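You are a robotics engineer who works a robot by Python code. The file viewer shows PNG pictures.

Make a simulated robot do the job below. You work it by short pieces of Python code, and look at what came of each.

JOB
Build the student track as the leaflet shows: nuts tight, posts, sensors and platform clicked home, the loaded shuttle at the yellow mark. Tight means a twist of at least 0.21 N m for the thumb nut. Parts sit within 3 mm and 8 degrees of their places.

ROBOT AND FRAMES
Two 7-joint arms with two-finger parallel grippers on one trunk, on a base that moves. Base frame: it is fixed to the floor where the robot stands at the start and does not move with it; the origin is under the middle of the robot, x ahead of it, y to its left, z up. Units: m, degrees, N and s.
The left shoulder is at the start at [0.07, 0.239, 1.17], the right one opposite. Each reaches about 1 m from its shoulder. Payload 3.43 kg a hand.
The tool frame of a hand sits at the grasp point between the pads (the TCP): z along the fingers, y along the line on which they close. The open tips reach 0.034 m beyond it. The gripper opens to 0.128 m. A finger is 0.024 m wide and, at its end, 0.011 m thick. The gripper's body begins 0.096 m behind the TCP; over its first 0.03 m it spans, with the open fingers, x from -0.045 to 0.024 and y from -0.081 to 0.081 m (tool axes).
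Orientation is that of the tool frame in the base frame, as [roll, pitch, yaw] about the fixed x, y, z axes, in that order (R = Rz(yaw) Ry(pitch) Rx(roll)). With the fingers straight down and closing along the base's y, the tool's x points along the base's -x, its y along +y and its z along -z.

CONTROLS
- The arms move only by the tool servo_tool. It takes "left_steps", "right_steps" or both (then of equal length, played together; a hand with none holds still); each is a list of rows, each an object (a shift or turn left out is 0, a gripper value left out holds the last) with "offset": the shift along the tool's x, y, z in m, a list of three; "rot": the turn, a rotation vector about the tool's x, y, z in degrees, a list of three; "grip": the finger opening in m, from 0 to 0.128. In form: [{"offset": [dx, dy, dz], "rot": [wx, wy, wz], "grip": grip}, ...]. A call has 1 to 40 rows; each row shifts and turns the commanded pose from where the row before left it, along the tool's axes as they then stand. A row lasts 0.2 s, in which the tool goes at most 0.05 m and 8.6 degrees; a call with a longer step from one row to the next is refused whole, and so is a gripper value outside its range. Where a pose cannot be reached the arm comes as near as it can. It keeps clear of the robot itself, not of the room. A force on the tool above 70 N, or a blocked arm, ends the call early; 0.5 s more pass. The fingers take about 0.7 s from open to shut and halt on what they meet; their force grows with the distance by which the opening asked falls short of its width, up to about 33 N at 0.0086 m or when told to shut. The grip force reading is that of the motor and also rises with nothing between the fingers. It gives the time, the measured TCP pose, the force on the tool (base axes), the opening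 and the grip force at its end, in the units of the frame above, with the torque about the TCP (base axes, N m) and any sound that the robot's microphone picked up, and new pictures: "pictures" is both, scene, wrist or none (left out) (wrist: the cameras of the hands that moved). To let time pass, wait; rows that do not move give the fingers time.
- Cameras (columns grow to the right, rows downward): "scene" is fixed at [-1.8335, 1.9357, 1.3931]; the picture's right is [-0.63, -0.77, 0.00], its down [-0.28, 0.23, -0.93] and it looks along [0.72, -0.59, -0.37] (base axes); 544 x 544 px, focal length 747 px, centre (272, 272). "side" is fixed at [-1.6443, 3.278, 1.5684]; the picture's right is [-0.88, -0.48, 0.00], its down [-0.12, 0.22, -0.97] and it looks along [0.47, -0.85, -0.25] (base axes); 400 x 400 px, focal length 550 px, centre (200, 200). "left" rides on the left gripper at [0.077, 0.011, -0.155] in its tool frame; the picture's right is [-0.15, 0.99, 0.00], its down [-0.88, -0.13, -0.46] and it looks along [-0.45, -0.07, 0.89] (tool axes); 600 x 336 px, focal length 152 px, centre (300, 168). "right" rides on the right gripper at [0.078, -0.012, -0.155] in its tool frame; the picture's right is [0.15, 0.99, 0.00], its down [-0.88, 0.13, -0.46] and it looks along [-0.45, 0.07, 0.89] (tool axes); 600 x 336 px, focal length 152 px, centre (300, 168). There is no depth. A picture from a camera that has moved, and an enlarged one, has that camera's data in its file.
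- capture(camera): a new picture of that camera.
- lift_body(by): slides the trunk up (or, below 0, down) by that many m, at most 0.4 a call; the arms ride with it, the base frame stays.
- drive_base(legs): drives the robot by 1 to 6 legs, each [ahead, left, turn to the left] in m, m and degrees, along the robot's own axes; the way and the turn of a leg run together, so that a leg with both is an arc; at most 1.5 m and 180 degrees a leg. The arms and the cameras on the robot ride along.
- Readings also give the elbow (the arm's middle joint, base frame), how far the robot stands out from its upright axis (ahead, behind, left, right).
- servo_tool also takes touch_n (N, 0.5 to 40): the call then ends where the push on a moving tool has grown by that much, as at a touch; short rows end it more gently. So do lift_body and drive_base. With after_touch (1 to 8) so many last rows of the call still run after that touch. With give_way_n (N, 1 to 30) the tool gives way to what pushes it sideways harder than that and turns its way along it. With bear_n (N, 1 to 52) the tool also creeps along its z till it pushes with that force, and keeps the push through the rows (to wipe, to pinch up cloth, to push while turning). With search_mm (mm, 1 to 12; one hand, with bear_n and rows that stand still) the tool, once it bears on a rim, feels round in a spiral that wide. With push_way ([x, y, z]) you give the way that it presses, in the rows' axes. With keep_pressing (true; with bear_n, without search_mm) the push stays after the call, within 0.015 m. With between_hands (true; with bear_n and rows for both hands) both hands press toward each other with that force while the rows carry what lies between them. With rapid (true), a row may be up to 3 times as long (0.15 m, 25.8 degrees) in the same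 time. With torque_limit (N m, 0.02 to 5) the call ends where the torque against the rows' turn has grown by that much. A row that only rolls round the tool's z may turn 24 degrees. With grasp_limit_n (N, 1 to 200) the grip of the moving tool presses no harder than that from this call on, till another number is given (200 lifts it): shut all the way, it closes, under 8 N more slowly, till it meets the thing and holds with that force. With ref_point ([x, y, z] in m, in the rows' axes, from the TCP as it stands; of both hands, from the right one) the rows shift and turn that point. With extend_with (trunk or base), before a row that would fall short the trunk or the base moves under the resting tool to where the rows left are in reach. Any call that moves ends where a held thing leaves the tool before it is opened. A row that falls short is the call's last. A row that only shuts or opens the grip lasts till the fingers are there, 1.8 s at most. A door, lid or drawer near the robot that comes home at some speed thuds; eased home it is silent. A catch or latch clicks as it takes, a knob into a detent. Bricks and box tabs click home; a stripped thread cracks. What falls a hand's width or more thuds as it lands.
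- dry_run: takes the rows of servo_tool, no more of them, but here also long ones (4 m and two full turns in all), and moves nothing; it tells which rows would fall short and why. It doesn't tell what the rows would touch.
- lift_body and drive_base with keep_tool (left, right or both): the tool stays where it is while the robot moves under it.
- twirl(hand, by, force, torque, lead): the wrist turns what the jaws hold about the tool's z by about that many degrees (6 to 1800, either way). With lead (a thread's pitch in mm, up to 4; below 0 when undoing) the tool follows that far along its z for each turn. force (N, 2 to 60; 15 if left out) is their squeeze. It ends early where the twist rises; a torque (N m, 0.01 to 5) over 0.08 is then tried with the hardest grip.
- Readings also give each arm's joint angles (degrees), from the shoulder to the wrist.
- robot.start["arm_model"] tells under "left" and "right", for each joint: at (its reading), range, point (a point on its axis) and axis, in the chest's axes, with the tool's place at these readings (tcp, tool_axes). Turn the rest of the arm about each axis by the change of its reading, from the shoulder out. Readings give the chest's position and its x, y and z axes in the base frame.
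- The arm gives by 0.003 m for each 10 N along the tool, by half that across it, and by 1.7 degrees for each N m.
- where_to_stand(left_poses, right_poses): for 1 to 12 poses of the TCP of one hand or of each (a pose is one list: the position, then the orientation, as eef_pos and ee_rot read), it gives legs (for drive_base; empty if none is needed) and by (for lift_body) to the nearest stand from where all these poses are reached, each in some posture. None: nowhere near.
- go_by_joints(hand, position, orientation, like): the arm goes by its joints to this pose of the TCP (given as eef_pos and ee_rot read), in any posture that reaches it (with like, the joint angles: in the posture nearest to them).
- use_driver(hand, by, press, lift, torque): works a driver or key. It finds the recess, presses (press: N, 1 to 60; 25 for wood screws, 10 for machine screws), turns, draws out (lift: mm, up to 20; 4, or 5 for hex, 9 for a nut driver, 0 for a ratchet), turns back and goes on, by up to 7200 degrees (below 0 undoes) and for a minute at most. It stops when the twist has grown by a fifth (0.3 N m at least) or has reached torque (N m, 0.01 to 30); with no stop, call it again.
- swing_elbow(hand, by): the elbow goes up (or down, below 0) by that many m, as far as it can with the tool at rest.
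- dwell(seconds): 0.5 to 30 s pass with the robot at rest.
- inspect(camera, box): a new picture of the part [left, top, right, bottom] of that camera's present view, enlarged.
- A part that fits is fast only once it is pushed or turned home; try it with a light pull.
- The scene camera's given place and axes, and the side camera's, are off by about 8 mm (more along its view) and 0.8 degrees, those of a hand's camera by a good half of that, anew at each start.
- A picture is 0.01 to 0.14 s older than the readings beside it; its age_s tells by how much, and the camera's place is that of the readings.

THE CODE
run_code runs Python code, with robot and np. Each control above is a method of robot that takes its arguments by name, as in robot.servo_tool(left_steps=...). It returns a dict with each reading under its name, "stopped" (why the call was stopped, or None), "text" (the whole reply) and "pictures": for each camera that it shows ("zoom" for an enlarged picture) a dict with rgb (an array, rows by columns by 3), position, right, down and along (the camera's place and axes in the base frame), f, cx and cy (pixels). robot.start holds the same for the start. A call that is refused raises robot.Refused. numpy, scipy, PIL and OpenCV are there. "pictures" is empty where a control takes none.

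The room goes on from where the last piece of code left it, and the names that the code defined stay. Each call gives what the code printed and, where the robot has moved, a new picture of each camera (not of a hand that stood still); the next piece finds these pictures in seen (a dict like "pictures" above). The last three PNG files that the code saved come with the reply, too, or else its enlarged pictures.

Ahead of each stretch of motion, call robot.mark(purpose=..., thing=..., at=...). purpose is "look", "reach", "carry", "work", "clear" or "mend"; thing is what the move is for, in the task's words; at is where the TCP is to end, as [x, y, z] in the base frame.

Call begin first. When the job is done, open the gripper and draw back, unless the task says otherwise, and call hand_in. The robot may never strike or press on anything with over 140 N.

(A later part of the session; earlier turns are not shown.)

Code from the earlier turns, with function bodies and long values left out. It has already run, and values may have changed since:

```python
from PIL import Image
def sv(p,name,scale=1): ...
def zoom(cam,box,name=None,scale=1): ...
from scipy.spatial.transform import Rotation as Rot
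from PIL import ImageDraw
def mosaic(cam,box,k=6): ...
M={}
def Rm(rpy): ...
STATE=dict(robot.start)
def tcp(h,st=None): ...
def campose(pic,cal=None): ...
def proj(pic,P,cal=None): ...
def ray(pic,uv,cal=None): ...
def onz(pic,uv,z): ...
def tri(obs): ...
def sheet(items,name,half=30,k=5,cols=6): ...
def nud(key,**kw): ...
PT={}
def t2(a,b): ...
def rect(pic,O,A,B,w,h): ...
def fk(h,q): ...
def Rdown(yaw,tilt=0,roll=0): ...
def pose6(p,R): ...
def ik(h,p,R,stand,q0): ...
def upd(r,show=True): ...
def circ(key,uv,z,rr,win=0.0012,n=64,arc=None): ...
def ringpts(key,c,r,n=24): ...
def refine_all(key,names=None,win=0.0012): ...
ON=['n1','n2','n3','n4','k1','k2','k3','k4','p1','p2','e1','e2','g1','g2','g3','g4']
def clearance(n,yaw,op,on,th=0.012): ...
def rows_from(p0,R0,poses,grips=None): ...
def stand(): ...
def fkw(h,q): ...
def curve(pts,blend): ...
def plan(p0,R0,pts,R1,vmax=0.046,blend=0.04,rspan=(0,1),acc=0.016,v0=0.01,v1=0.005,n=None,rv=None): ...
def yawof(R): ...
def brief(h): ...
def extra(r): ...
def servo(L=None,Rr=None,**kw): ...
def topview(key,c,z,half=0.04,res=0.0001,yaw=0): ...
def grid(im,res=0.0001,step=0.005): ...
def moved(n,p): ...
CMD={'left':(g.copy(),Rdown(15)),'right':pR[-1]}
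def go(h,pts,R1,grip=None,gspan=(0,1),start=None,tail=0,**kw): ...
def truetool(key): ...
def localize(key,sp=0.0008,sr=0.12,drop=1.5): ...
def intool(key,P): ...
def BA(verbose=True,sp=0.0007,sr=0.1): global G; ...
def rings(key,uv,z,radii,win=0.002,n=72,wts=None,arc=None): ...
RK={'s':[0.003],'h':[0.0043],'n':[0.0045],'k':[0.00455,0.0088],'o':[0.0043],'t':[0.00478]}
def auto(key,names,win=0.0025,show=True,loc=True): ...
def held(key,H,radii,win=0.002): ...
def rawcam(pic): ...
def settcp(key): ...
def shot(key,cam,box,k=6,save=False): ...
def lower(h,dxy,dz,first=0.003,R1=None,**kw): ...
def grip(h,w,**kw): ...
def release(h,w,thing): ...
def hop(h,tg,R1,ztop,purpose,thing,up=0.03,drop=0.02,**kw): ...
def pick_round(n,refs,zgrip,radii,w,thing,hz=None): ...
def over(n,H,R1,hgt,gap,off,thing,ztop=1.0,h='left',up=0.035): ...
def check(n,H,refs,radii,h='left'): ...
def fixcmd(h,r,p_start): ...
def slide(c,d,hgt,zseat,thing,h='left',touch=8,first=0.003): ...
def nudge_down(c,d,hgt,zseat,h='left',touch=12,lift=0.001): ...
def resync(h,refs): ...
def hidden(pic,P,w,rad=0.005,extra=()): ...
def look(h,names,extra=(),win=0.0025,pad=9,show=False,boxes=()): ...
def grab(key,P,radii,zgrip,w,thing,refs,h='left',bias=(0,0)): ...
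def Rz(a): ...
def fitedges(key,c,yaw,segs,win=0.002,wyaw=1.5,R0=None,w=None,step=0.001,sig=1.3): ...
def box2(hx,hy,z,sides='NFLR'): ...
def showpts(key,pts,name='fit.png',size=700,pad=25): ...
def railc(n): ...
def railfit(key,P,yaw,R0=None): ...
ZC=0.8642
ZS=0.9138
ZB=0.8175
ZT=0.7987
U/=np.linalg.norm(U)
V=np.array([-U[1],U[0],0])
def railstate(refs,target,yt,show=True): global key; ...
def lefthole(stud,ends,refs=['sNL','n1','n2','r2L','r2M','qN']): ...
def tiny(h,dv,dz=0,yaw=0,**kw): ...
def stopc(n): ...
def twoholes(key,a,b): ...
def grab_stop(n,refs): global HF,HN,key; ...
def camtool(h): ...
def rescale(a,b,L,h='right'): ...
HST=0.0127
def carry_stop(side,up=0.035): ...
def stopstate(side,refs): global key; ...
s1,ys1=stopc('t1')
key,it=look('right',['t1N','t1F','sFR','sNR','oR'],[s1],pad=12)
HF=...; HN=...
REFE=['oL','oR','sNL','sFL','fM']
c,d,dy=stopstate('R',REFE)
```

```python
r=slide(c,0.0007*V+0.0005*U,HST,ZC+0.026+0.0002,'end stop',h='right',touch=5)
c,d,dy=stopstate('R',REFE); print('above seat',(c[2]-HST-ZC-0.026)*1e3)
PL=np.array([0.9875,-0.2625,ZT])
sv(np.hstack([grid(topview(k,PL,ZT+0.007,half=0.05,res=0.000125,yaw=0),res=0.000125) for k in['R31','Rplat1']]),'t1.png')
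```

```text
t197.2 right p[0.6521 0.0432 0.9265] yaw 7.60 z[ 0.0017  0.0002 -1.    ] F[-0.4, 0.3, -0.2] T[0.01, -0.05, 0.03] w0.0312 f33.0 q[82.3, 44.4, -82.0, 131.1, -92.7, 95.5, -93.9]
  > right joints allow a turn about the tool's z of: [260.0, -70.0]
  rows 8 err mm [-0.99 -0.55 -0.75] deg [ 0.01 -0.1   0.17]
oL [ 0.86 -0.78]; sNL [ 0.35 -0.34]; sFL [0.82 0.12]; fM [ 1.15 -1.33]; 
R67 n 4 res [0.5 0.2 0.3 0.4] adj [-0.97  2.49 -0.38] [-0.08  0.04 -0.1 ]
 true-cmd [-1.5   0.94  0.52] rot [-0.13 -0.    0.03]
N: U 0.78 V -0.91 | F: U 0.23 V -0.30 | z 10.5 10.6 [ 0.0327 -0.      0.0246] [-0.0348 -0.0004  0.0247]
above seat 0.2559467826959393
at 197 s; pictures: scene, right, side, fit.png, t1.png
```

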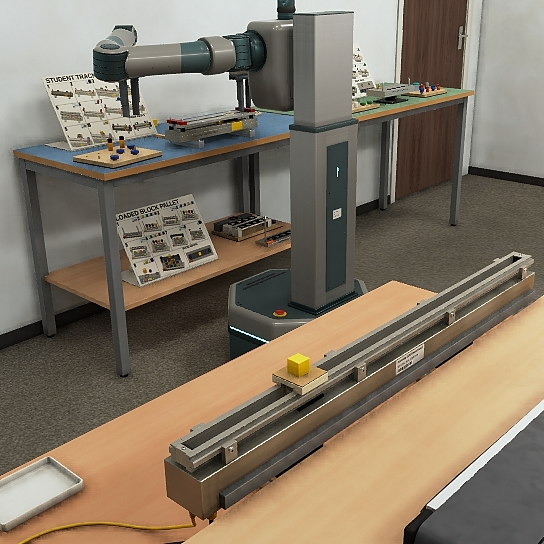

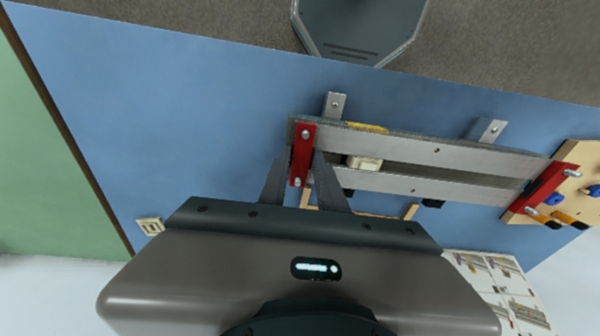

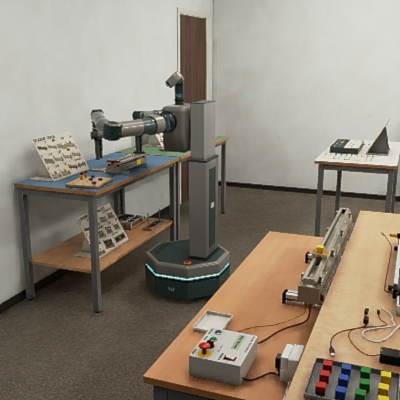

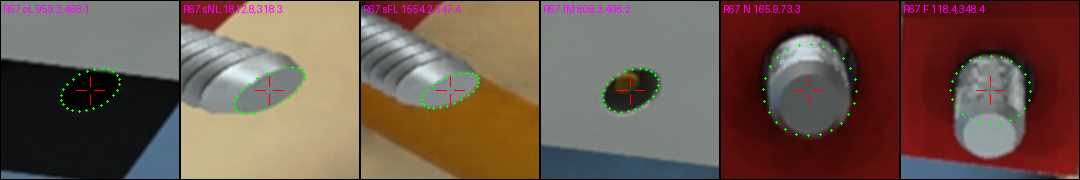

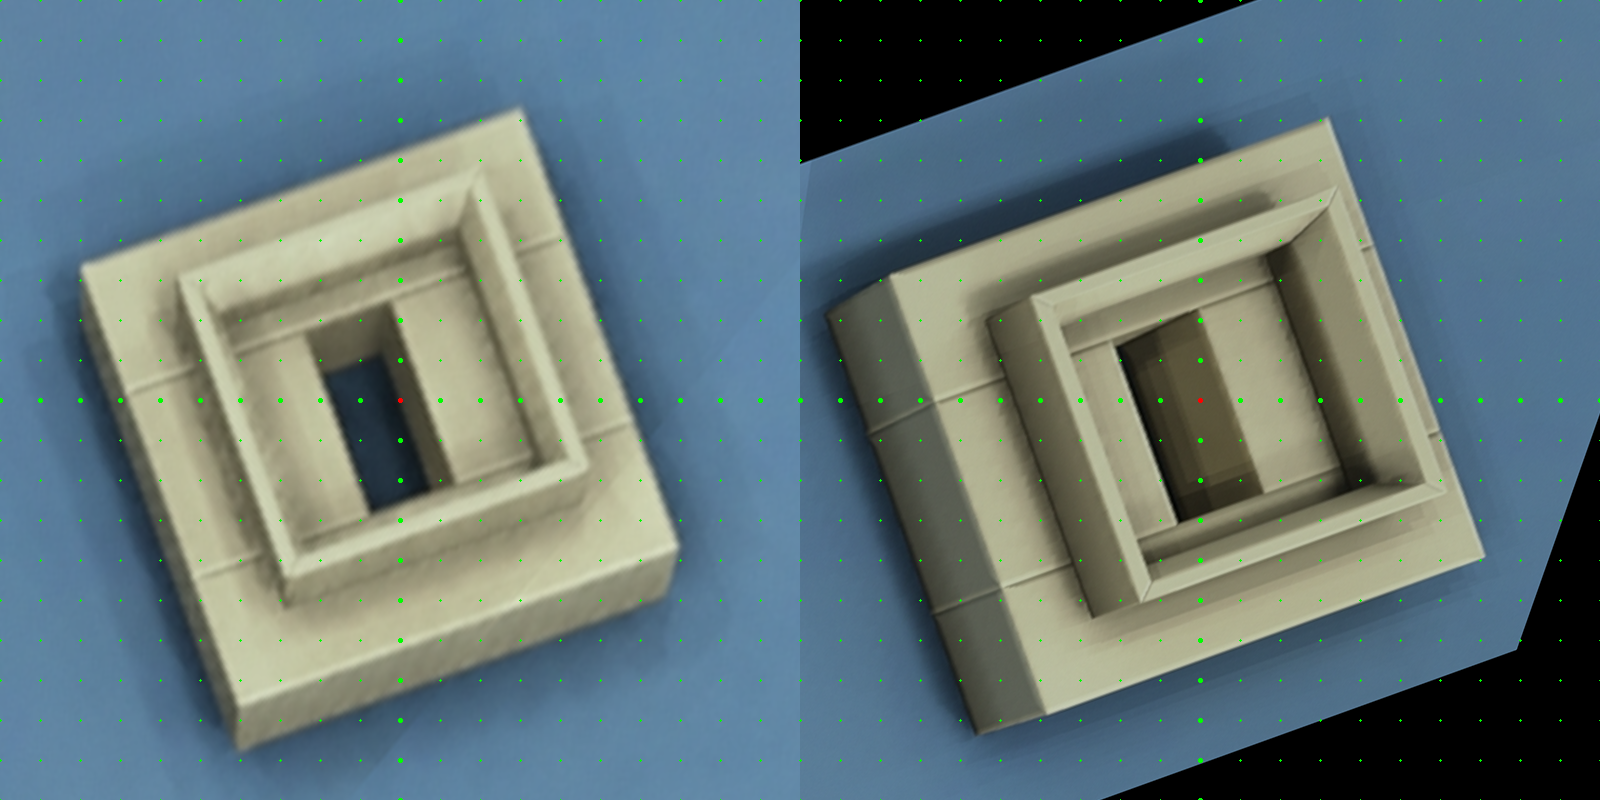

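```python
def quad(key,uvs,z): return np.array([onz(M[key],u,z) for u in uvs])
# corners read off the plan views (px -> world), then triangulated
def plan2world(px,c,z,half,res): return np.array([c[0]+half-px[1]*res,c[1]+half-px[0]*res,z])
A=[(81,266),(521,106),(680,547),(238,707)];B_=[(91,274),(529,117),(685,557),(247,714)]
cor=[tri([('R31',proj(M['R31'],plan2world(a,PL,ZT+0.007,0.05,0.000125))),('Rplat1',proj(M['Rplat1'],plan2world(b,PL,ZT+0.007,0.05,0.000125)))]) for a,b in zip(A,B_)]
cor=np.array(cor); print(cor,np.linalg.norm(cor-np.roll(cor,1,0),axis=1))
PLc=cor.mean(0); a=cor[0]+cor[1]-cor[2]-cor[3]; YP=np.degrees(np.arctan2(a[1],a[0])); print(PLc,YP)
release('right',0.047,'end stop')
r=hop('right',np.r_[PLc[:2],0.93],Rdown(YP-90),0.985,'clear','end stop',up=0.03,drop=0.0,grip=0.075,gspan=(0.4,0.8))
```

```text
[[ 1.0027 -0.2226  0.8071]
 [ 1.0224 -0.2773  0.807 ]
 [ 0.9678 -0.2972  0.8067]
 [ 0.948  -0.2421  0.8069]] [0.0581 0.0582 0.0581 0.0585]
[ 0.9852 -0.2598  0.8069] 19.818307186365434
t197.7 right p[0.6523 0.0433 0.9268] yaw 7.60 z[ 0.002  -0.0015 -1.    ] F[0.1, 0.0, 0.1] T[0.0, 0.0, 0.0] w0.0469 f0.1 q[82.4, 44.4, -82.0, 131.0, -92.6, 95.6, -94.0]
  > left_mean force: [-0.3, -0.33, -0.15]
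  > right_mean force: [0.24, -0.11, -0.17]
  > right joints allow a turn about the tool's z of: [260.0, -70.0]
t201.3 right p[ 0.9866 -0.2602  0.9307] yaw -70.20 z[ 0.  0. -1.] F[-0.3, 0.4, -0.8] T[0.0, 0.02, 0.0] w0.075 f0.1 q[86.4, 43.0, -79.9, 45.4, -97.2, 93.3, -100.3]
  > right joints allow a turn about the tool's z of: [270.0, -70.0]
  rows 15 err mm [ 1.37 -0.39  0.7 ] deg [ 0.   -0.   -0.02]
at 201 s; pictures: scene, right, side
```

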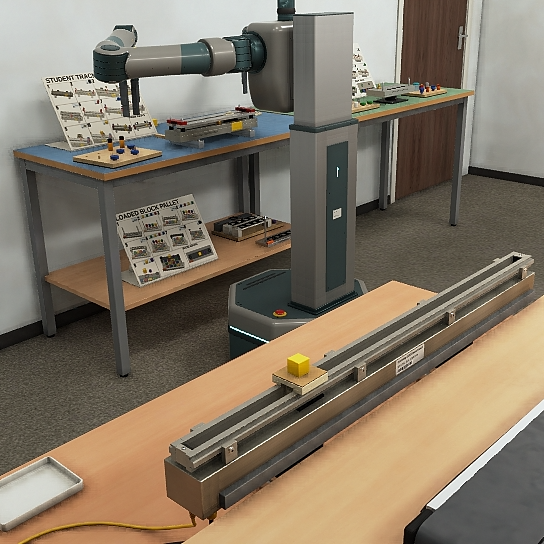

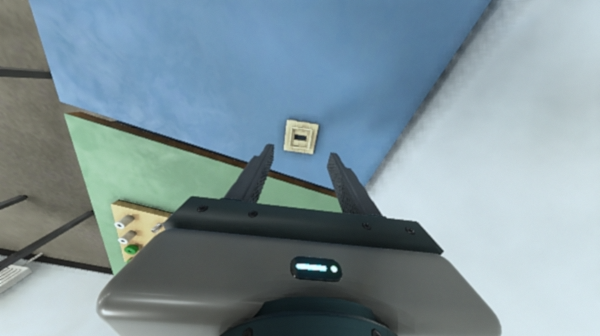

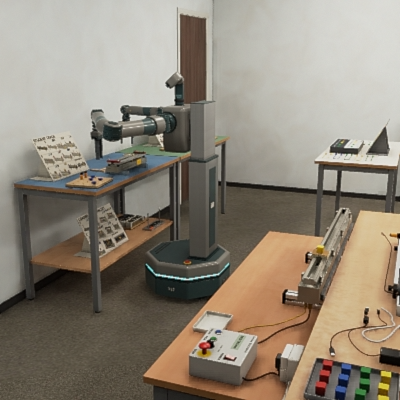

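```python
on=list(ON); print(on)
for n in ['n2','n1','n3','n4']:
    print(n,[ (y,round(clearance(n,y,0.040,on)[0]*1000)) for y in range(60,230,10)]); on.remove(n)
ims=[]
for k,n in[('L3','sNL'),('L26','sNL'),('L26','sNR')]:
    cp,_=campose(M[k]); v=cp-PT[n]; v[2]=0; v/=np.linalg.norm(v); w=np.array([-v[1],v[0],0])
    im=rect(M[k],PT[n]+0.0038*v-0.005*w+[0,0,0.002],0.01*w,np.array([0,0,-0.016]),250,400); im=Image.fromarray(im); d_=ImageDraw.Draw(im)
    for i in range(13): d_.line([0,50+i*25*1.25,25,50+i*25*1.25],fill=(255,0,0))
    ims.append(np.array(im))
sv(np.hstack(ims),'t1.png',1.5)
```

```text
['n1', 'n2', 'n3', 'n4', 'e1', 'e2', 'g1', 'g2', 'g3', 'g4']
n2 [(60, 24), (70, 19), (80, 14), (90, 11), (100, 9), (110, 10), (120, 11), (130, 11), (140, 9), (150, 10), (160, 13), (170, 18), (180, 23), (190, 27), (200, 30), (210, 33), (220, 31)]
n1 [(60, 39), (70, 34), (80, 31), (90, 28), (100, 28), (110, 30), (120, 30), (130, 29), (140, 28), (150, 30), (160, 34), (170, 38), (180, 44), (190, 48), (200, 47), (210, 43), (220, 41)]
n3 [(60, -4), (70, -2), (80, 1), (90, 5), (100, 8), (110, 11), (120, 11), (130, 8), (140, 5), (150, 2), (160, -2), (170, -4), (180, -4), (190, -4), (200, -4), (210, -4), (220, -4)]
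n4 [(60, -2), (70, -4), (80, -4), (90, -4), (100, -4), (110, -4), (120, -4), (130, -4), (140, -4), (150, -2), (160, 2), (170, 5), (180, 8), (190, 11), (200, 11), (210, 8), (220, 5)]
at 201 s; pictures: t1.png
```

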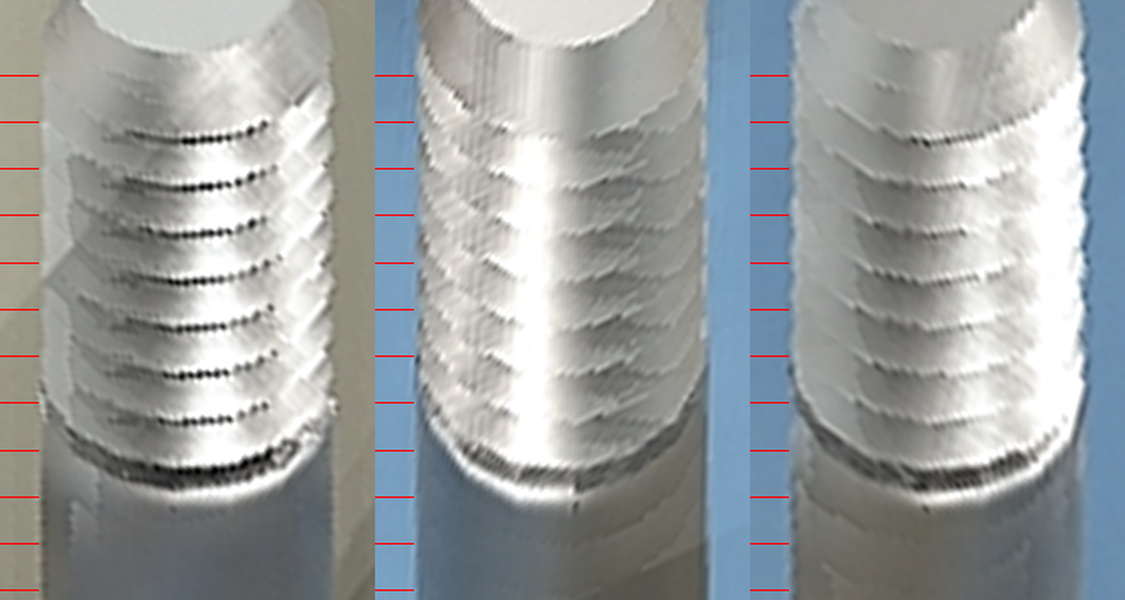

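```python
def zrv(h,yaw,R1):
    """rotation vector from the command to R1 that goes by yaw degrees (may pass 180)"""
    rv=Rot.from_matrix(R1@CMD[h][1].T).as_rotvec(); a=np.linalg.norm(rv)
    if abs(yaw)>120 and np.sign(rv[2])!=np.sign(yaw): rv=rv/a*(a-2*np.pi)
    return rv
tg=PT['n2']+[0,0,0.040]
robot.mark(purpose='reach',thing='thumb nut',at=[float(x) for x in tg])
r=go('left',[tg],Rdown(120),rspan=(0,0.9))
def grab_nut(n,refs):
    global key
    key,it=look('left',refs+[n],[PT[n]])
    return grab(key,PT[n],[0.0045],ZB+0.0055+0.034,0.0,'thumb nut',refs)
HOLD=grab_nut('n2',['n1','n3','n4'])
```

```text
t204.6 left p[0.5345 0.6376 0.8716] yaw 119.80 z[-0.003  -0.0017 -1.    ] F[-0.8, -0.4, 0.7] T[0.0, -0.01, 0.0] w0.0416 f0.1 q[71.9, 80.3, -80.8, 130.0, -97.8, 85.3, -18.0]
  > left joints allow a turn about the tool's z of: [150.0, -190.0]
  rows 15 err mm [ 1.48 -1.71 -0.93] deg [-0.1   0.17 -0.2 ]
n3 [ 0.86 -0.42]; n4 [ 1.35 -0.71]; n2 [ 0.58 -0.74]; 
L68 n 3 res [0.1 0.2 0.2] adj [-0.65  0.94 -1.37] [ 0.06  0.09 -0.11]
 true-cmd [ 0.75 -0.37 -0.27] rot [-0.07  0.2  -0.2 ]
seen [-0.04 -0.05  0.  ] shift [-0.0007  0.0003] 0.015256303322933595
t206.2 left p[0.5335 0.6383 0.8565] yaw 119.70 z[-0.0015 -0.0009 -1.    ] F[0.1, -0.4, -0.4] T[0.01, 0.0, -0.02] w0.0416 f0.1 q[70.2, 80.1, -81.6, 129.6, -99.8, 83.4, -18.0]
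  > left joints allow a turn about the tool's z of: [150.0, -190.0]
  rows 5 err mm [ 1.17 -1.36 -0.77] deg [-0.05  0.09 -0.3 ]
t206.8 left p[0.5342 0.6382 0.8568] yaw 119.70 z[-0.003  -0.0017 -1.    ] F[-0.1, -0.1, 1.1] T[0.0, 0.01, -0.02] w0.0277 f32.6 q[70.2, 80.0, -81.6, 129.4, -99.7, 83.5, -18.1]
  > left_mean force: [-0.12, 0.12, 0.22]
  > right_mean force: [-0.02, -0.01, -0.19]
  > left joints allow a turn about the tool's z of: [150.0, -190.0]
n3 [-0.18 -0.08]; n4 [ 0.06 -0.45]; 
L69 n 2 res [0.1 0.1] adj [ 0.22  0.62 -0.95] [ 0.01 -0.01 -0.  ]
 true-cmd [ 1.75 -0.33 -0.93] rot [-0.23  0.17 -0.33]
HOLD [-0.0007  0.0001  0.0238] moved [0.65 0.53 0.  ]
at 207 s; pictures: scene, left, side, fit.png
```

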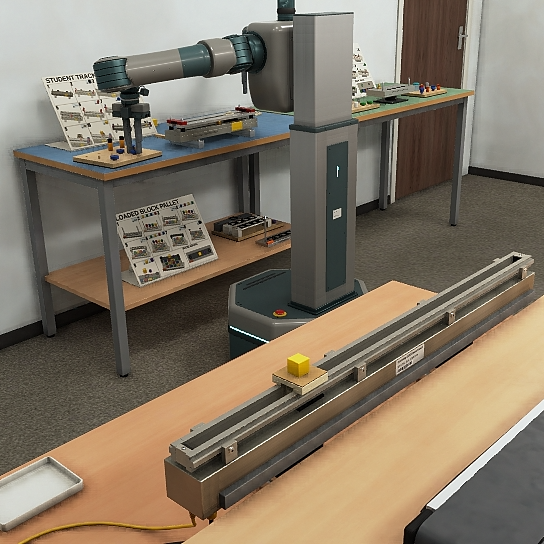

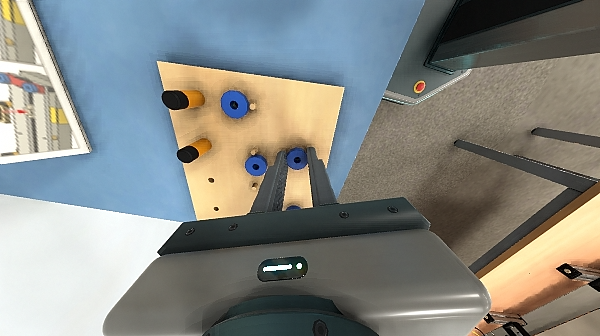

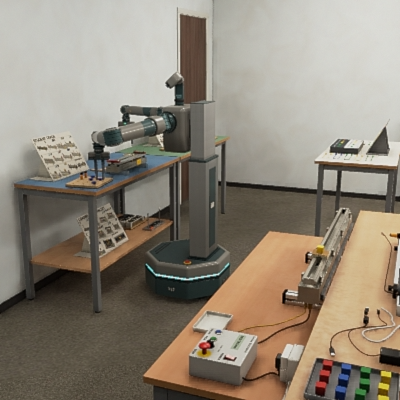

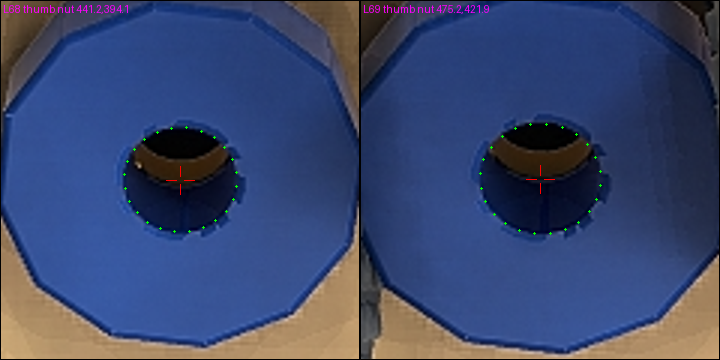

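```python
ON.remove('n2'); HNUT=0.015
def carry_nut(stud,yaw,gap=0.005,off=(0,0),ztop=1.0):
    R1=Rdown(yaw); tg=PT[stud]+[0,0,HNUT+gap]-R1@HOLD-np.array([off[0],off[1],0])
    dy=yaw-(yawof(CMD['left'][1])%360)
    return hop('left',tg,R1,ztop,'carry','thumb nut',up=0.03,drop=0.02,rv=zrv('left',dy,R1))
r=carry_nut('sFL',255,off=(0.0008,-0.0002))
c,d=check('sFL',HOLD,['sNL','oL','n4','n3','fM'],[0.0045])
```

```text
t211.5 left p[0.6365 0.4142 0.9575] yaw -105.20 z[ 0.0017 -0.0005 -1.    ] F[0.1, 0.7, -0.6] T[0.04, 0.0, 0.01] w0.0277 f32.8 q[86.5, 43.9, -81.2, 125.5, -88.7, 96.5, 148.8]
  > left joints allow a turn about the tool's z of: [320.0, -20.0]
  rows 21 err mm [ 0.51 -2.02  0.01] deg [-0.03 -0.1  -0.2 ]
oL [0.28 1.65]; n4 [1.09 0.96]; 
L70 n 2 res [0.1 0.1] adj [-0.44 -0.67  0.71] [-0.08  0.06  0.13]
 true-cmd [ 1.05 -0.32 -0.53] rot [-0.13 -0.04 -0.05]
in tool [-0.0005  0.      0.0238] to target mm [ -0.27   0.06 -19.47]
at 211 s; pictures: scene, left, side, fit.png
```

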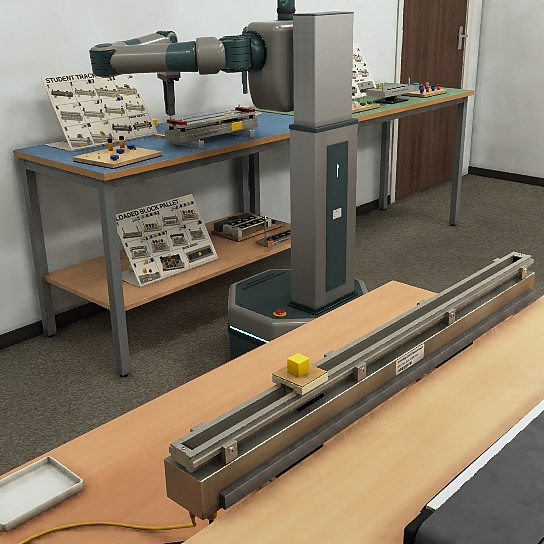

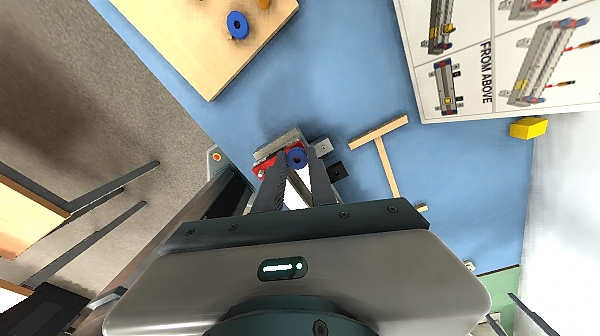

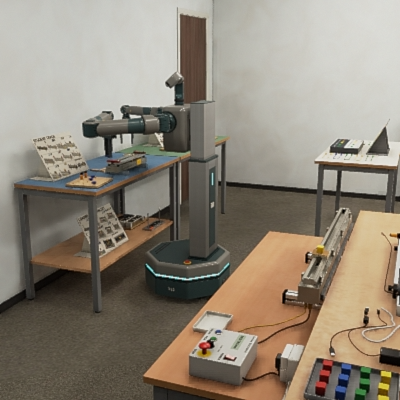

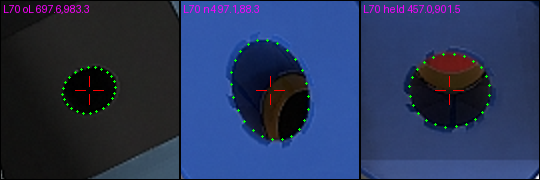

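```python
HOLD=intool('L70',c)
r=lower('left',d,0.008,first=0.002,touch_n=2.5,vmax=0.002); fixcmd('left',r,None)
c,d=check('sFL',HOLD,['sNL','oL','n4','n3','fM'],[0.0045]); print('nut bottom below stud top mm',(ZS-c[2]+HNUT)*1e3)
```

```text
t212.9 left p[0.6362 0.4143 0.9496] yaw -105.20 z[ 0.0038  0.0008 -1.    ] F[-0.2, 1.1, 0.6] T[0.03, -0.02, 0.01] w0.0277 f33.1 q[85.9, 43.9, -81.5, 125.8, -89.6, 96.2, 149.0]
  > left joints allow a turn about the tool's z of: [320.0, -20.0]
  rows 5 err mm [ 0.48 -1.98  0.11] deg [ 0.04 -0.22 -0.2 ]
oL [ 0.11 -0.17]; n4 [ 0.24 -0.12]; 
L71 n 2 res [0. 0.] adj [-0.11  0.07 -0.02] [0.01 0.02 0.02]
 true-cmd [ 0.52 -0.63  0.88] rot [ 0.01 -0.18 -0.06]
in tool [-0.0006  0.      0.0238] to target mm [  0.47   0.28 -12.88]
nut bottom below stud top mm 2.249493357947538
at 213 s; pictures: scene, left, side, fit.png
```

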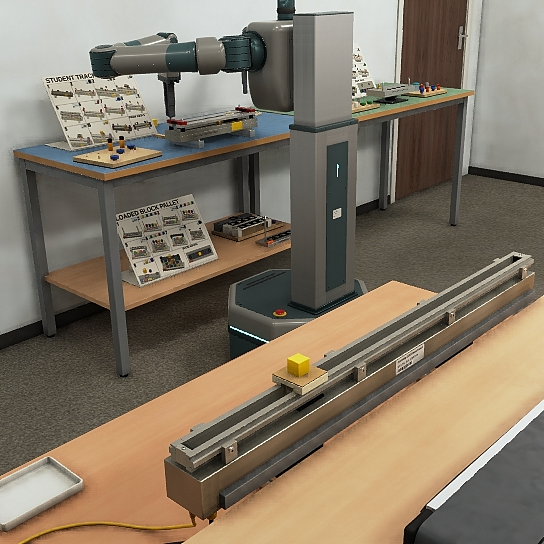

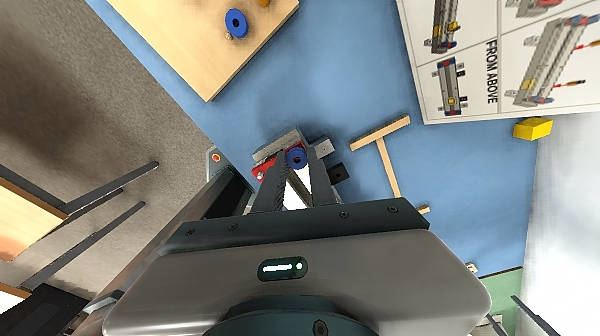

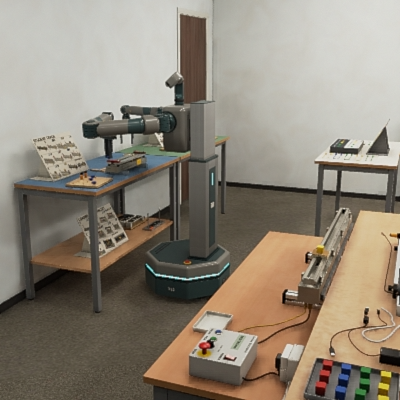

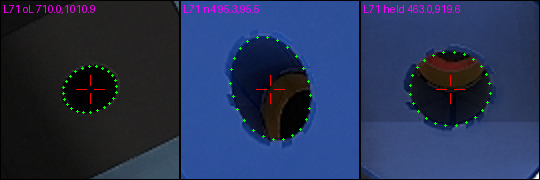

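```python
robot.mark(purpose='work',thing='thumb nut',at=[float(x) for x in np.r_[PT['sFL'][:2],0.942]])
rows=[{}]*2+[{'rot':[0,0,a]} for a in [10,20]+[23]*11+[12]]
try:
    r=servo(rows,bear_n=4,torque_limit=0.15,ref_point=[float(HOLD[0]),float(HOLD[1]),0.0])
except robot.Refused as e: print('refused',e)
```

```text
t217.5 left p[0.6367 0.4143 0.9455] yaw -40.20 z[ 0.0038 -0.0009 -1.    ] F[1.1, 1.8, 4.6] T[0.02, 0.0, 0.01] w0.0268 f32.9 q[82.0, 43.5, -77.5, 125.6, -91.0, 98.9, -146.4]
  > left joints allow a turn about the tool's z of: [20.0, -320.0]
at 218 s; pictures: scene, left, side
```

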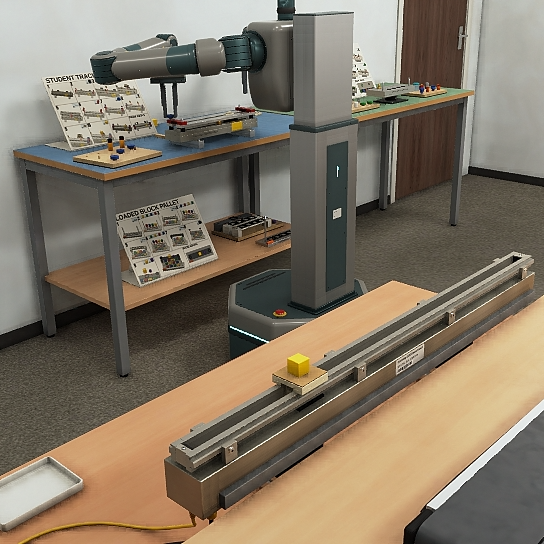

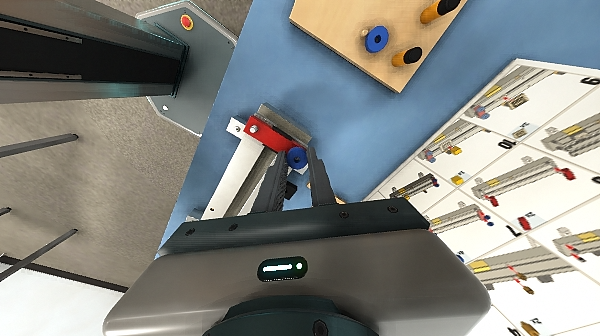

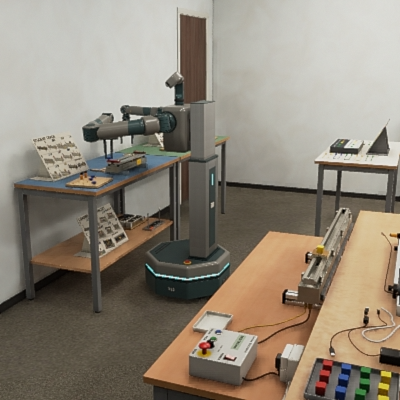

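```python
import inspect as _i
print(tcp('left')[0], STATE['left_grip_width'])
robot.mark(purpose='work',thing='thumb nut',at=[0.6367,0.4143,0.9417])
r=upd(robot.twirl(hand='left',by=1500,lead=1.25,torque=0.30,force=15))
```

```text
[0.6367 0.4143 0.9455] 0.0268
clock: 283.8
left_eef_pos: [0.6358, 0.4147, 0.9406]
left_ee_rot: [-179.2, -0.3, 139.5]
left_contact_force: [-0.3, -0.7, -0.2]
left_mean force: [-0.33, -0.16, -0.29]
left_torque: [0.01, 0.0, 0.0]
left_grip_width: 0.042
left_finger_force: 0.1
left_joint angles: [71.9, 41.2, -65.3, 125.2, -93.6, 107.8, -147.5]
left_elbow: [0.5089, 0.7109, 1.0786]
right_eef_pos: [0.9853, -0.2627, 0.9307]
right_ee_rot: [180.0, 0.1, 109.8]
right_contact_force: [1.0, -0.4, -0.7]
right_mean force: [0.17, 0.04, 0.0]
right_torque: [0.01, -0.02, -0.06]
right_grip_width: 0.075
right_finger_force: 0.0
right_joint angles: [86.0, 43.1, -79.4, 45.8, -97.6, 93.3, -100.2]
right_elbow: [0.6451, -0.2873, 1.1523]
trunk travel left (down, up): [-0.651, 0.289]
robot x, y, heading: [0.1798, 0.1699, 7.5]
stands out: [0.815, 0.299, 0.579, 0.596]
chest position: [0.1826, 0.1656, 1.1701]
chest axes: [[0.9915, 0.1303, -0.0045], [-0.1303, 0.9915, 0.0007], [0.0045, -0.0001, 1.0]]
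fingers rolled: 1080.0
strokes: 7
at 284 s; pictures: scene, left, side
```

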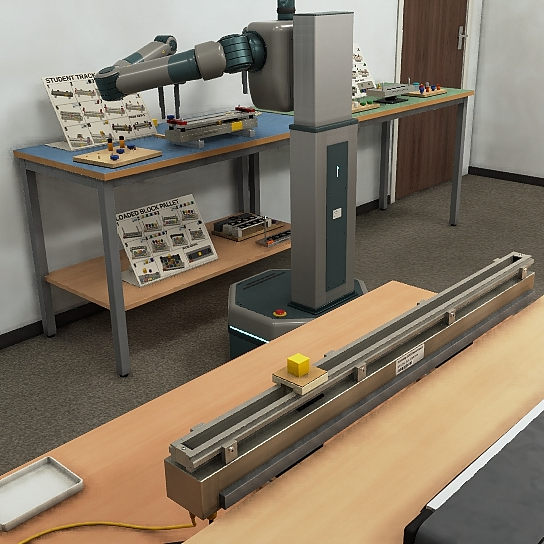

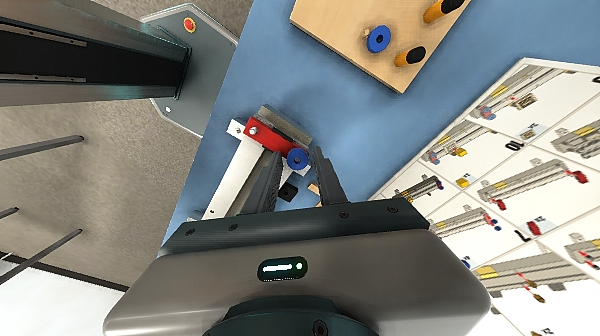

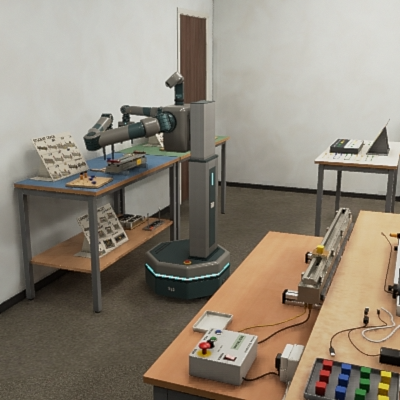

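```python
print({k:v for k,v in r.items() if k not in('pictures','text') and not k.startswith(('left_','right_'))})
b=shot('n2a','left',[250,115,350,205]); 
z=robot.inspect(camera='scene',box=[150,90,230,150])['pictures']['zoom']
from PIL import Image
Image.fromarray(z['rgb']).save('a.png'); Image.fromarray(M['n2a']['rgb']).save('b.png')
```

```text
{'stopped': None, 'clock': 283.8, 'trunk travel left (down, up)': [-0.651, 0.289], 'robot x, y, heading': [0.1798, 0.1699, 7.5], 'stands out': [0.815, 0.299, 0.579, 0.596], 'chest position': [0.1826, 0.1656, 1.1701], 'chest axes': [[0.9915, 0.1303, -0.0045], [-0.1303, 0.9915, 0.0007], [0.0045, -0.0001, 1.0]], 'fingers rolled': 1080.0, 'strokes': 7}
at 284 s; pictures: a.png, b.png
```

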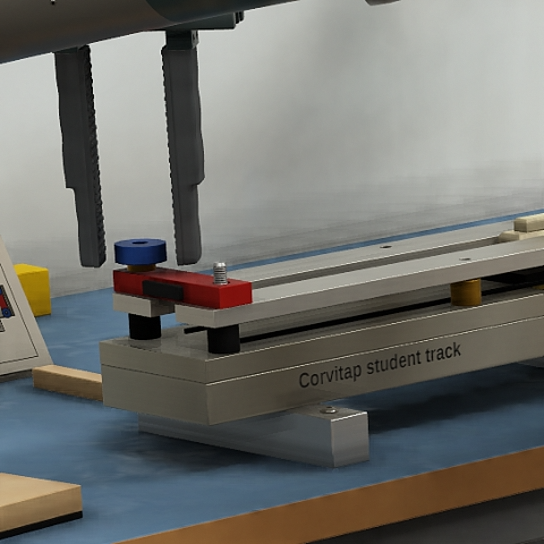

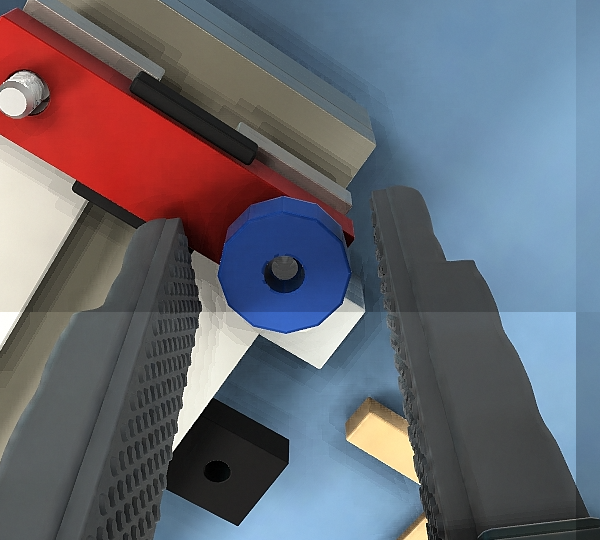

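```python
r=upd(robot.twirl(hand='left',by=900,lead=1.25,torque=0.30,force=15))
```

```text
clock: 315.2
left_eef_pos: [0.6377, 0.4154, 0.9405]
left_ee_rot: [179.5, 0.2, -46.4]
left_contact_force: [0.0, -0.5, 0.2]
left_mean force: [-0.41, -0.14, -0.07]
left_torque: [0.03, 0.01, 0.0]
left_grip_width: 0.0427
left_finger_force: 0.1
left_joint angles: [67.9, 39.5, -59.9, 125.1, -95.3, 112.1, 26.2]
left_elbow: [0.5092, 0.7055, 1.0563]
right_eef_pos: [0.9853, -0.2627, 0.9307]
right_ee_rot: [180.0, -0.1, 109.9]
right_contact_force: [0.0, 0.0, 0.0]
right_mean force: [0.15, -0.1, -0.05]
right_torque: [0.01, -0.03, 0.0]
right_grip_width: 0.075
right_finger_force: 0.1
right_joint angles: [86.0, 43.1, -79.4, 45.8, -97.6, 93.3, -100.2]
right_elbow: [0.6451, -0.2873, 1.1523]
trunk travel left (down, up): [-0.651, 0.289]
robot x, y, heading: [0.1798, 0.1699, 7.5]
stands out: [0.815, 0.299, 0.572, 0.596]
chest position: [0.1826, 0.1656, 1.1701]
chest axes: [[0.9915, 0.1303, -0.0045], [-0.1303, 0.9915, 0.0007], [0.0045, -0.0001, 1.0]]
fingers rolled: 182.0
strokes: 4
stopped: the twist at the wrist rose to the torque asked for
at 315 s; pictures: scene, left, side
```

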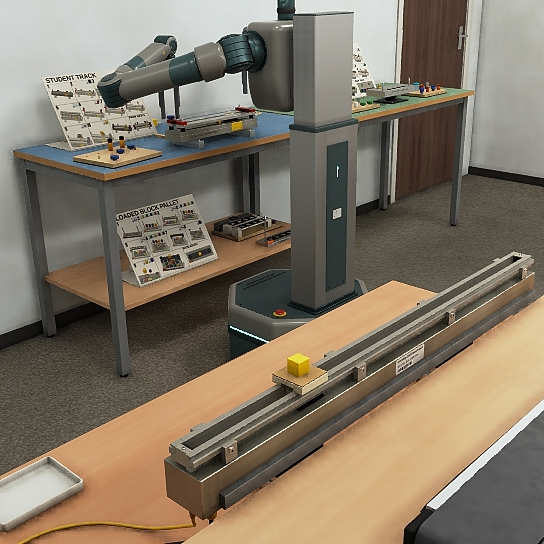

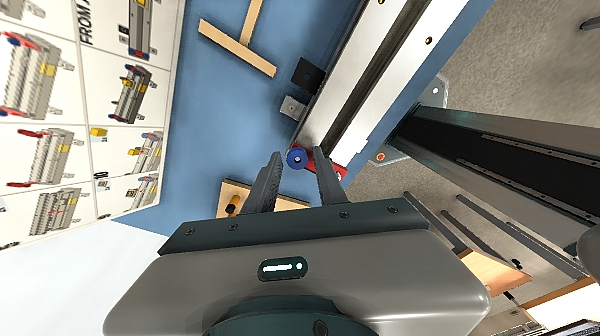

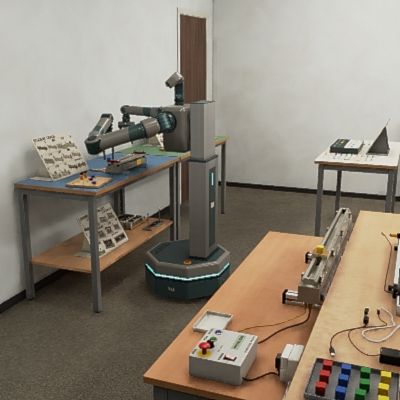

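```python
print(ON)
CMD['left']=tcp('left')
key,it=look('left',['sNL','sNR','sFR','oL','oR','fM'],[PT['sFL']])
CMD['left']=truetool(key); print(CMD['left'][0],yawof(CMD['left'][1]))
z=robot.inspect(camera='scene',box=[160,105,200,135])['pictures']['zoom']
Image.fromarray(z['rgb']).save('a.png'); 
uv,c,pts=rings(key,proj(M[key],PT['sFL']+[0,0,0.0041]),0.9179,[0.0045]); print(c,c-PT['sFL'])
sheet(it+[(key,uv,'nut',pts)],'fit.png',half=45,k=2,cols=9)
print({n:PT[n] for n in ['n1','n3','n4','e1','e2']})
for n in ['n3','n4','n1']:
    print(n,[(y,round(clearance(n,y,0.041,ON)*1000,1)) for y in range(90,280,10)])
```

```text
['n1', 'n3', 'n4', 'e1', 'e2', 'g1', 'g2', 'g3', 'g4']
oL [-0.04  0.6 ]; 
L72 n 1 res [0.] adj [ 0.03 -0.43  0.03] [-0.04 -0.    0.  ]
 true-cmd [-0.29  0.14 -0.13] rot [ 0.01 -0.05  0.07]
[0.6374 0.4155 0.9404] 133.66651055770416
[0.6369 0.415  0.9179] [ 0.0002 -0.0004  0.0042]
{'n1': array([0.503 , 0.7363, 0.8326]), 'n3': array([0.583 , 0.6696, 0.8325]), 'n4': array([0.6249, 0.6017, 0.8325]), 'e1': array([0.6575, 0.6694, 0.8612]), 'e2': array([0.6718, 0.6133, 0.8612])}
Traceback (most recent call last):
  File "code114", line 12, in <module>
    print(n,[(y,round(clearance(n,y,0.041,ON)*1000,1)) for y in range(90,280,10)])
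                ~~~~~^^^^^^^^^^^^^^^^^^^^^^^^^^^^^^^^
TypeError: type tuple doesn't define __round__ method
at 315 s; pictures: a.png, fit.png
```

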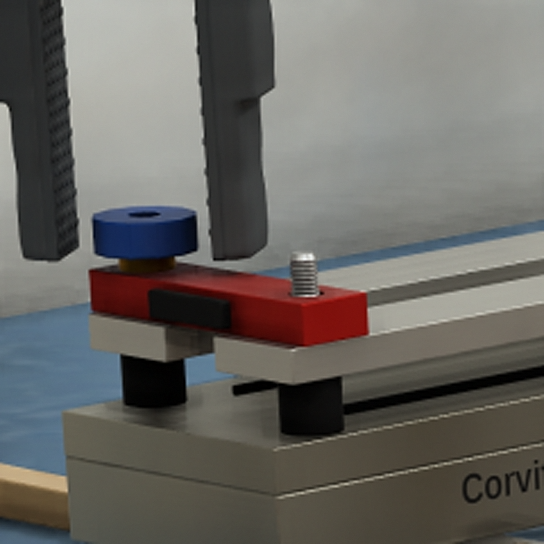

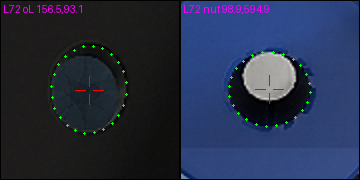

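```python
print({n:PT[n] for n in ON}); print(RK)
for n in ['n3','n4','n1']:
    print(n,[(y,clearance(n,y,0.041,ON)) for y in range(90,280,10)])
```

```text
{'n1': array([0.503 , 0.7363, 0.8326]), 'n3': array([0.583 , 0.6696, 0.8325]), 'n4': array([0.6249, 0.6017, 0.8325]), 'e1': array([0.6575, 0.6694, 0.8612]), 'e2': array([0.6718, 0.6133, 0.8612]), 'g1': array([0.5627, 0.7652, 0.8281]), 'g2': array([0.5759, 0.7075, 0.8277]), 'g3': array([0.5915, 0.652 , 0.8277]), 'g4': array([0.6056, 0.5965, 0.8277])}
{'s': [0.003], 'h': [0.0043], 'n': [0.0045], 'k': [0.00455, 0.0088], 'o': [0.0043], 't': [0.00478], 'q': [0.0089], 'f': [0.0035]}
n3 [(90, (np.float64(0.00463320955694763), 'g3')), (100, (np.float64(0.007895273616469045), 'g3')), (110, (np.float64(0.011067901620231161), 'g3')), (120, (np.float64(0.01147579368666671), 'g3')), (130, (np.float64(0.008316748870333207), 'g3')), (140, (np.float64(0.005064946011178153), 'g3')), (150, (np.float64(0.0017467926519306098), 'g3')), (160, (np.float64(-0.001601507326052732), 'g3')), (170, (np.float64(-0.004), 'g3')), (180, (np.float64(-0.004), 'g3')), (190, (np.float64(-0.004), 'g3')), (200, (np.float64(-0.004), 'g3')), (210, (np.float64(-0.004), 'g3')), (220, (np.float64(-0.004), 'g3')), (230, (np.float64(-0.004), 'g3')), (240, (np.float64(-0.004), 'g3')), (250, (np.float64(-0.002037595800336447), 'g3')), (260, (np.float64(0.001308548041470195), 'g3')), (270, (np.float64(0.00463320955694763), 'g3'))]
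n4 [(90, (np.float64(-0.004), 'g4')), (100, (np.float64(-0.004), 'g4')), (110, (np.float64(-0.004), 'g4')), (120, (np.float64(-0.004), 'g4')), (130, (np.float64(-0.004), 'g4')), (140, (np.float64(-0.004), 'g4')), (150, (np.float64(-0.0016715922491384858), 'g4')), (160, (np.float64(0.001652161061292682), 'g4')), (170, (np.float64(0.004990721530868138), 'g4')), (180, (np.float64(0.008271697058821236), 'g4')), (190, (np.float64(0.011463236489097863), 'g4')), (200, (np.float64(0.011401200433083597), 'g4')), (210, (np.float64(0.008207629321326711), 'g4')), (220, (np.float64(0.004925175882710362), 'g4')), (230, (np.float64(0.0015859038920110003), 'g4')), (240, (np.float64(-0.0017352237671592287), 'g4')), (250, (np.float64(-0.004), 'g4')), (260, (np.float64(-0.004), 'g4')), (270, (np.float64(-0.004), 'g4'))]
n1 [(90, (np.float64(0.027975504906079456), 'g1')), (100, (np.float64(0.02785239524400016), 'g1')), (110, (np.float64(0.029437567899917836), 'g1')), (120, (np.float64(0.029604546627144127), 'g1')), (130, (np.float64(0.028043065399766105), 'g1')), (140, (np.float64(0.02780371769280372), 'g1')), (150, (np.float64(0.02969586916724126), 'g1')), (160, (np.float64(0.033346991220985), 'g1')), (170, (np.float64(0.038210823315988615), 'g1')), (180, (np.float64(0.04365911982062587), 'g1')), (190, (np.float64(0.04776710953807184), 'g1')), (200, (np.float64(0.04653133956717624), 'g2')), (210, (np.float64(0.042702598037788905), 'g2')), (220, (np.float64(0.0403349599123405), 'g2')), (230, (np.float64(0.03974166771466599), 'g2')), (240, (np.float64(0.03909744972643607), 'g1')), (250, (np.float64(0.03408334740688625), 'g1')), (260, (np.float64(0.030193194642523073), 'g1')), (270, (np.float64(0.027975504906079456), 'g1'))]
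at 315 s; pictures: none, as the robot has not moved
```

```python
PT['nFL']=np.r_[(c[:2]+PT['sFL'][:2])/2,0.9179]
r=hop('left',PT['n3']+[0,0,0.040],Rdown(115),0.985,'reach','thumb nut',up=0.022,drop=0.02)
key,it=look('left',['nFL','sNL','oL','fM','n4','n1','n3'],[PT['n3']])
sheet(it,'fit.png',half=45,k=2,cols=9)
```

```text
t318.3 left p[0.5823 0.6681 0.8711] yaw 114.90 z[ 0.0015 -0.0032 -1.    ] F[0.5, -1.1, 0.4] T[0.0, 0.0, -0.04] w0.0427 f0.1 q[68.9, 76.6, -76.4, 119.4, -97.5, 85.9, -30.2]
  > left joints allow a turn about the tool's z of: [140.0, -200.0]
  rows 11 err mm [-0.69 -1.51 -1.42] deg [-0.18 -0.08 -0.1 ]
n4 [ 0.71 -0.78]; n3 [ 0.49 -0.78]; 
L73 n 2 res [0.1 0.2] adj [-0.53  0.69 -0.33] [ 0.04  0.04 -0.08]
 true-cmd [ 0.23 -0.02 -0.86] rot [-0.31 -0.06 -0.09]
at 318 s; pictures: scene, left, side, fit.png
```

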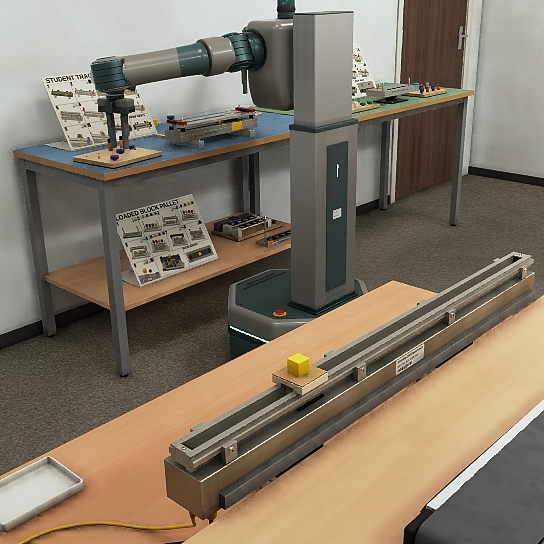

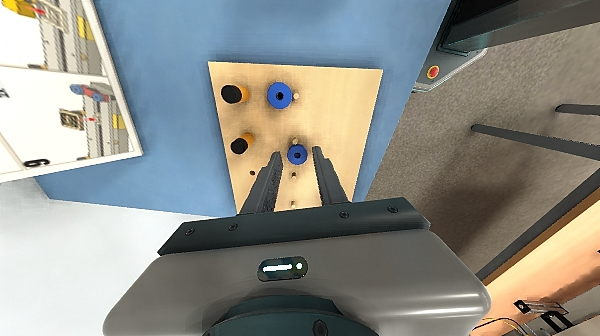

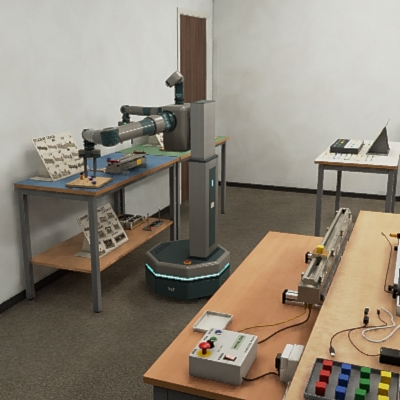

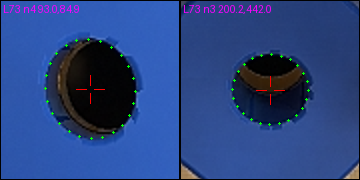

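```python
HOLD=grab(key,PT['n3'],[0.0045],ZB+0.0055+0.034,0.0,'thumb nut',['n4'])
print(HOLD)
```

```text
seen [-0.04 -0.01  0.  ] shift [-0.0003  0.0001] 0.01465657914617191
t319.8 left p[0.5841 0.6681 0.8568] yaw 114.90 z[ 0.0015 -0.0032 -1.    ] F[-0.1, -0.6, -0.9] T[0.01, -0.01, 0.01] w0.0427 f0.1 q[67.4, 76.3, -77.0, 118.9, -98.9, 84.3, -30.2]
  > left joints allow a turn about the tool's z of: [140.0, -200.0]
  rows 5 err mm [ 1.39 -1.66 -1.06] deg [-0.18 -0.08 -0.1 ]
t320.4 left p[0.5841 0.6676 0.8567] yaw 114.90 z[ 0.0023 -0.0008 -1.    ] F[0.1, -0.5, -0.4] T[-0.01, 0.02, 0.0] w0.0289 f32.9 q[67.4, 76.3, -77.0, 119.0, -99.1, 84.3, -30.0]
  > left_mean force: [0.14, -0.07, 0.39]
  > right_mean force: [-0.05, 0.07, -0.15]
  > left joints allow a turn about the tool's z of: [140.0, -200.0]
n4 [-1.3   0.35]; 
L74 n 1 res [0.] adj [ 1.11 -0.29  0.05] [-0.02 -0.05 -0.01]
 true-cmd [ 0.8  -0.98 -0.61] rot [-0.2  -0.11 -0.02]
HOLD [-0.0009  0.      0.0247] moved [ 0.18 -0.14  0.  ]
[-0.0009  0.      0.0247]
at 320 s; pictures: scene, left, side, fit.png
```

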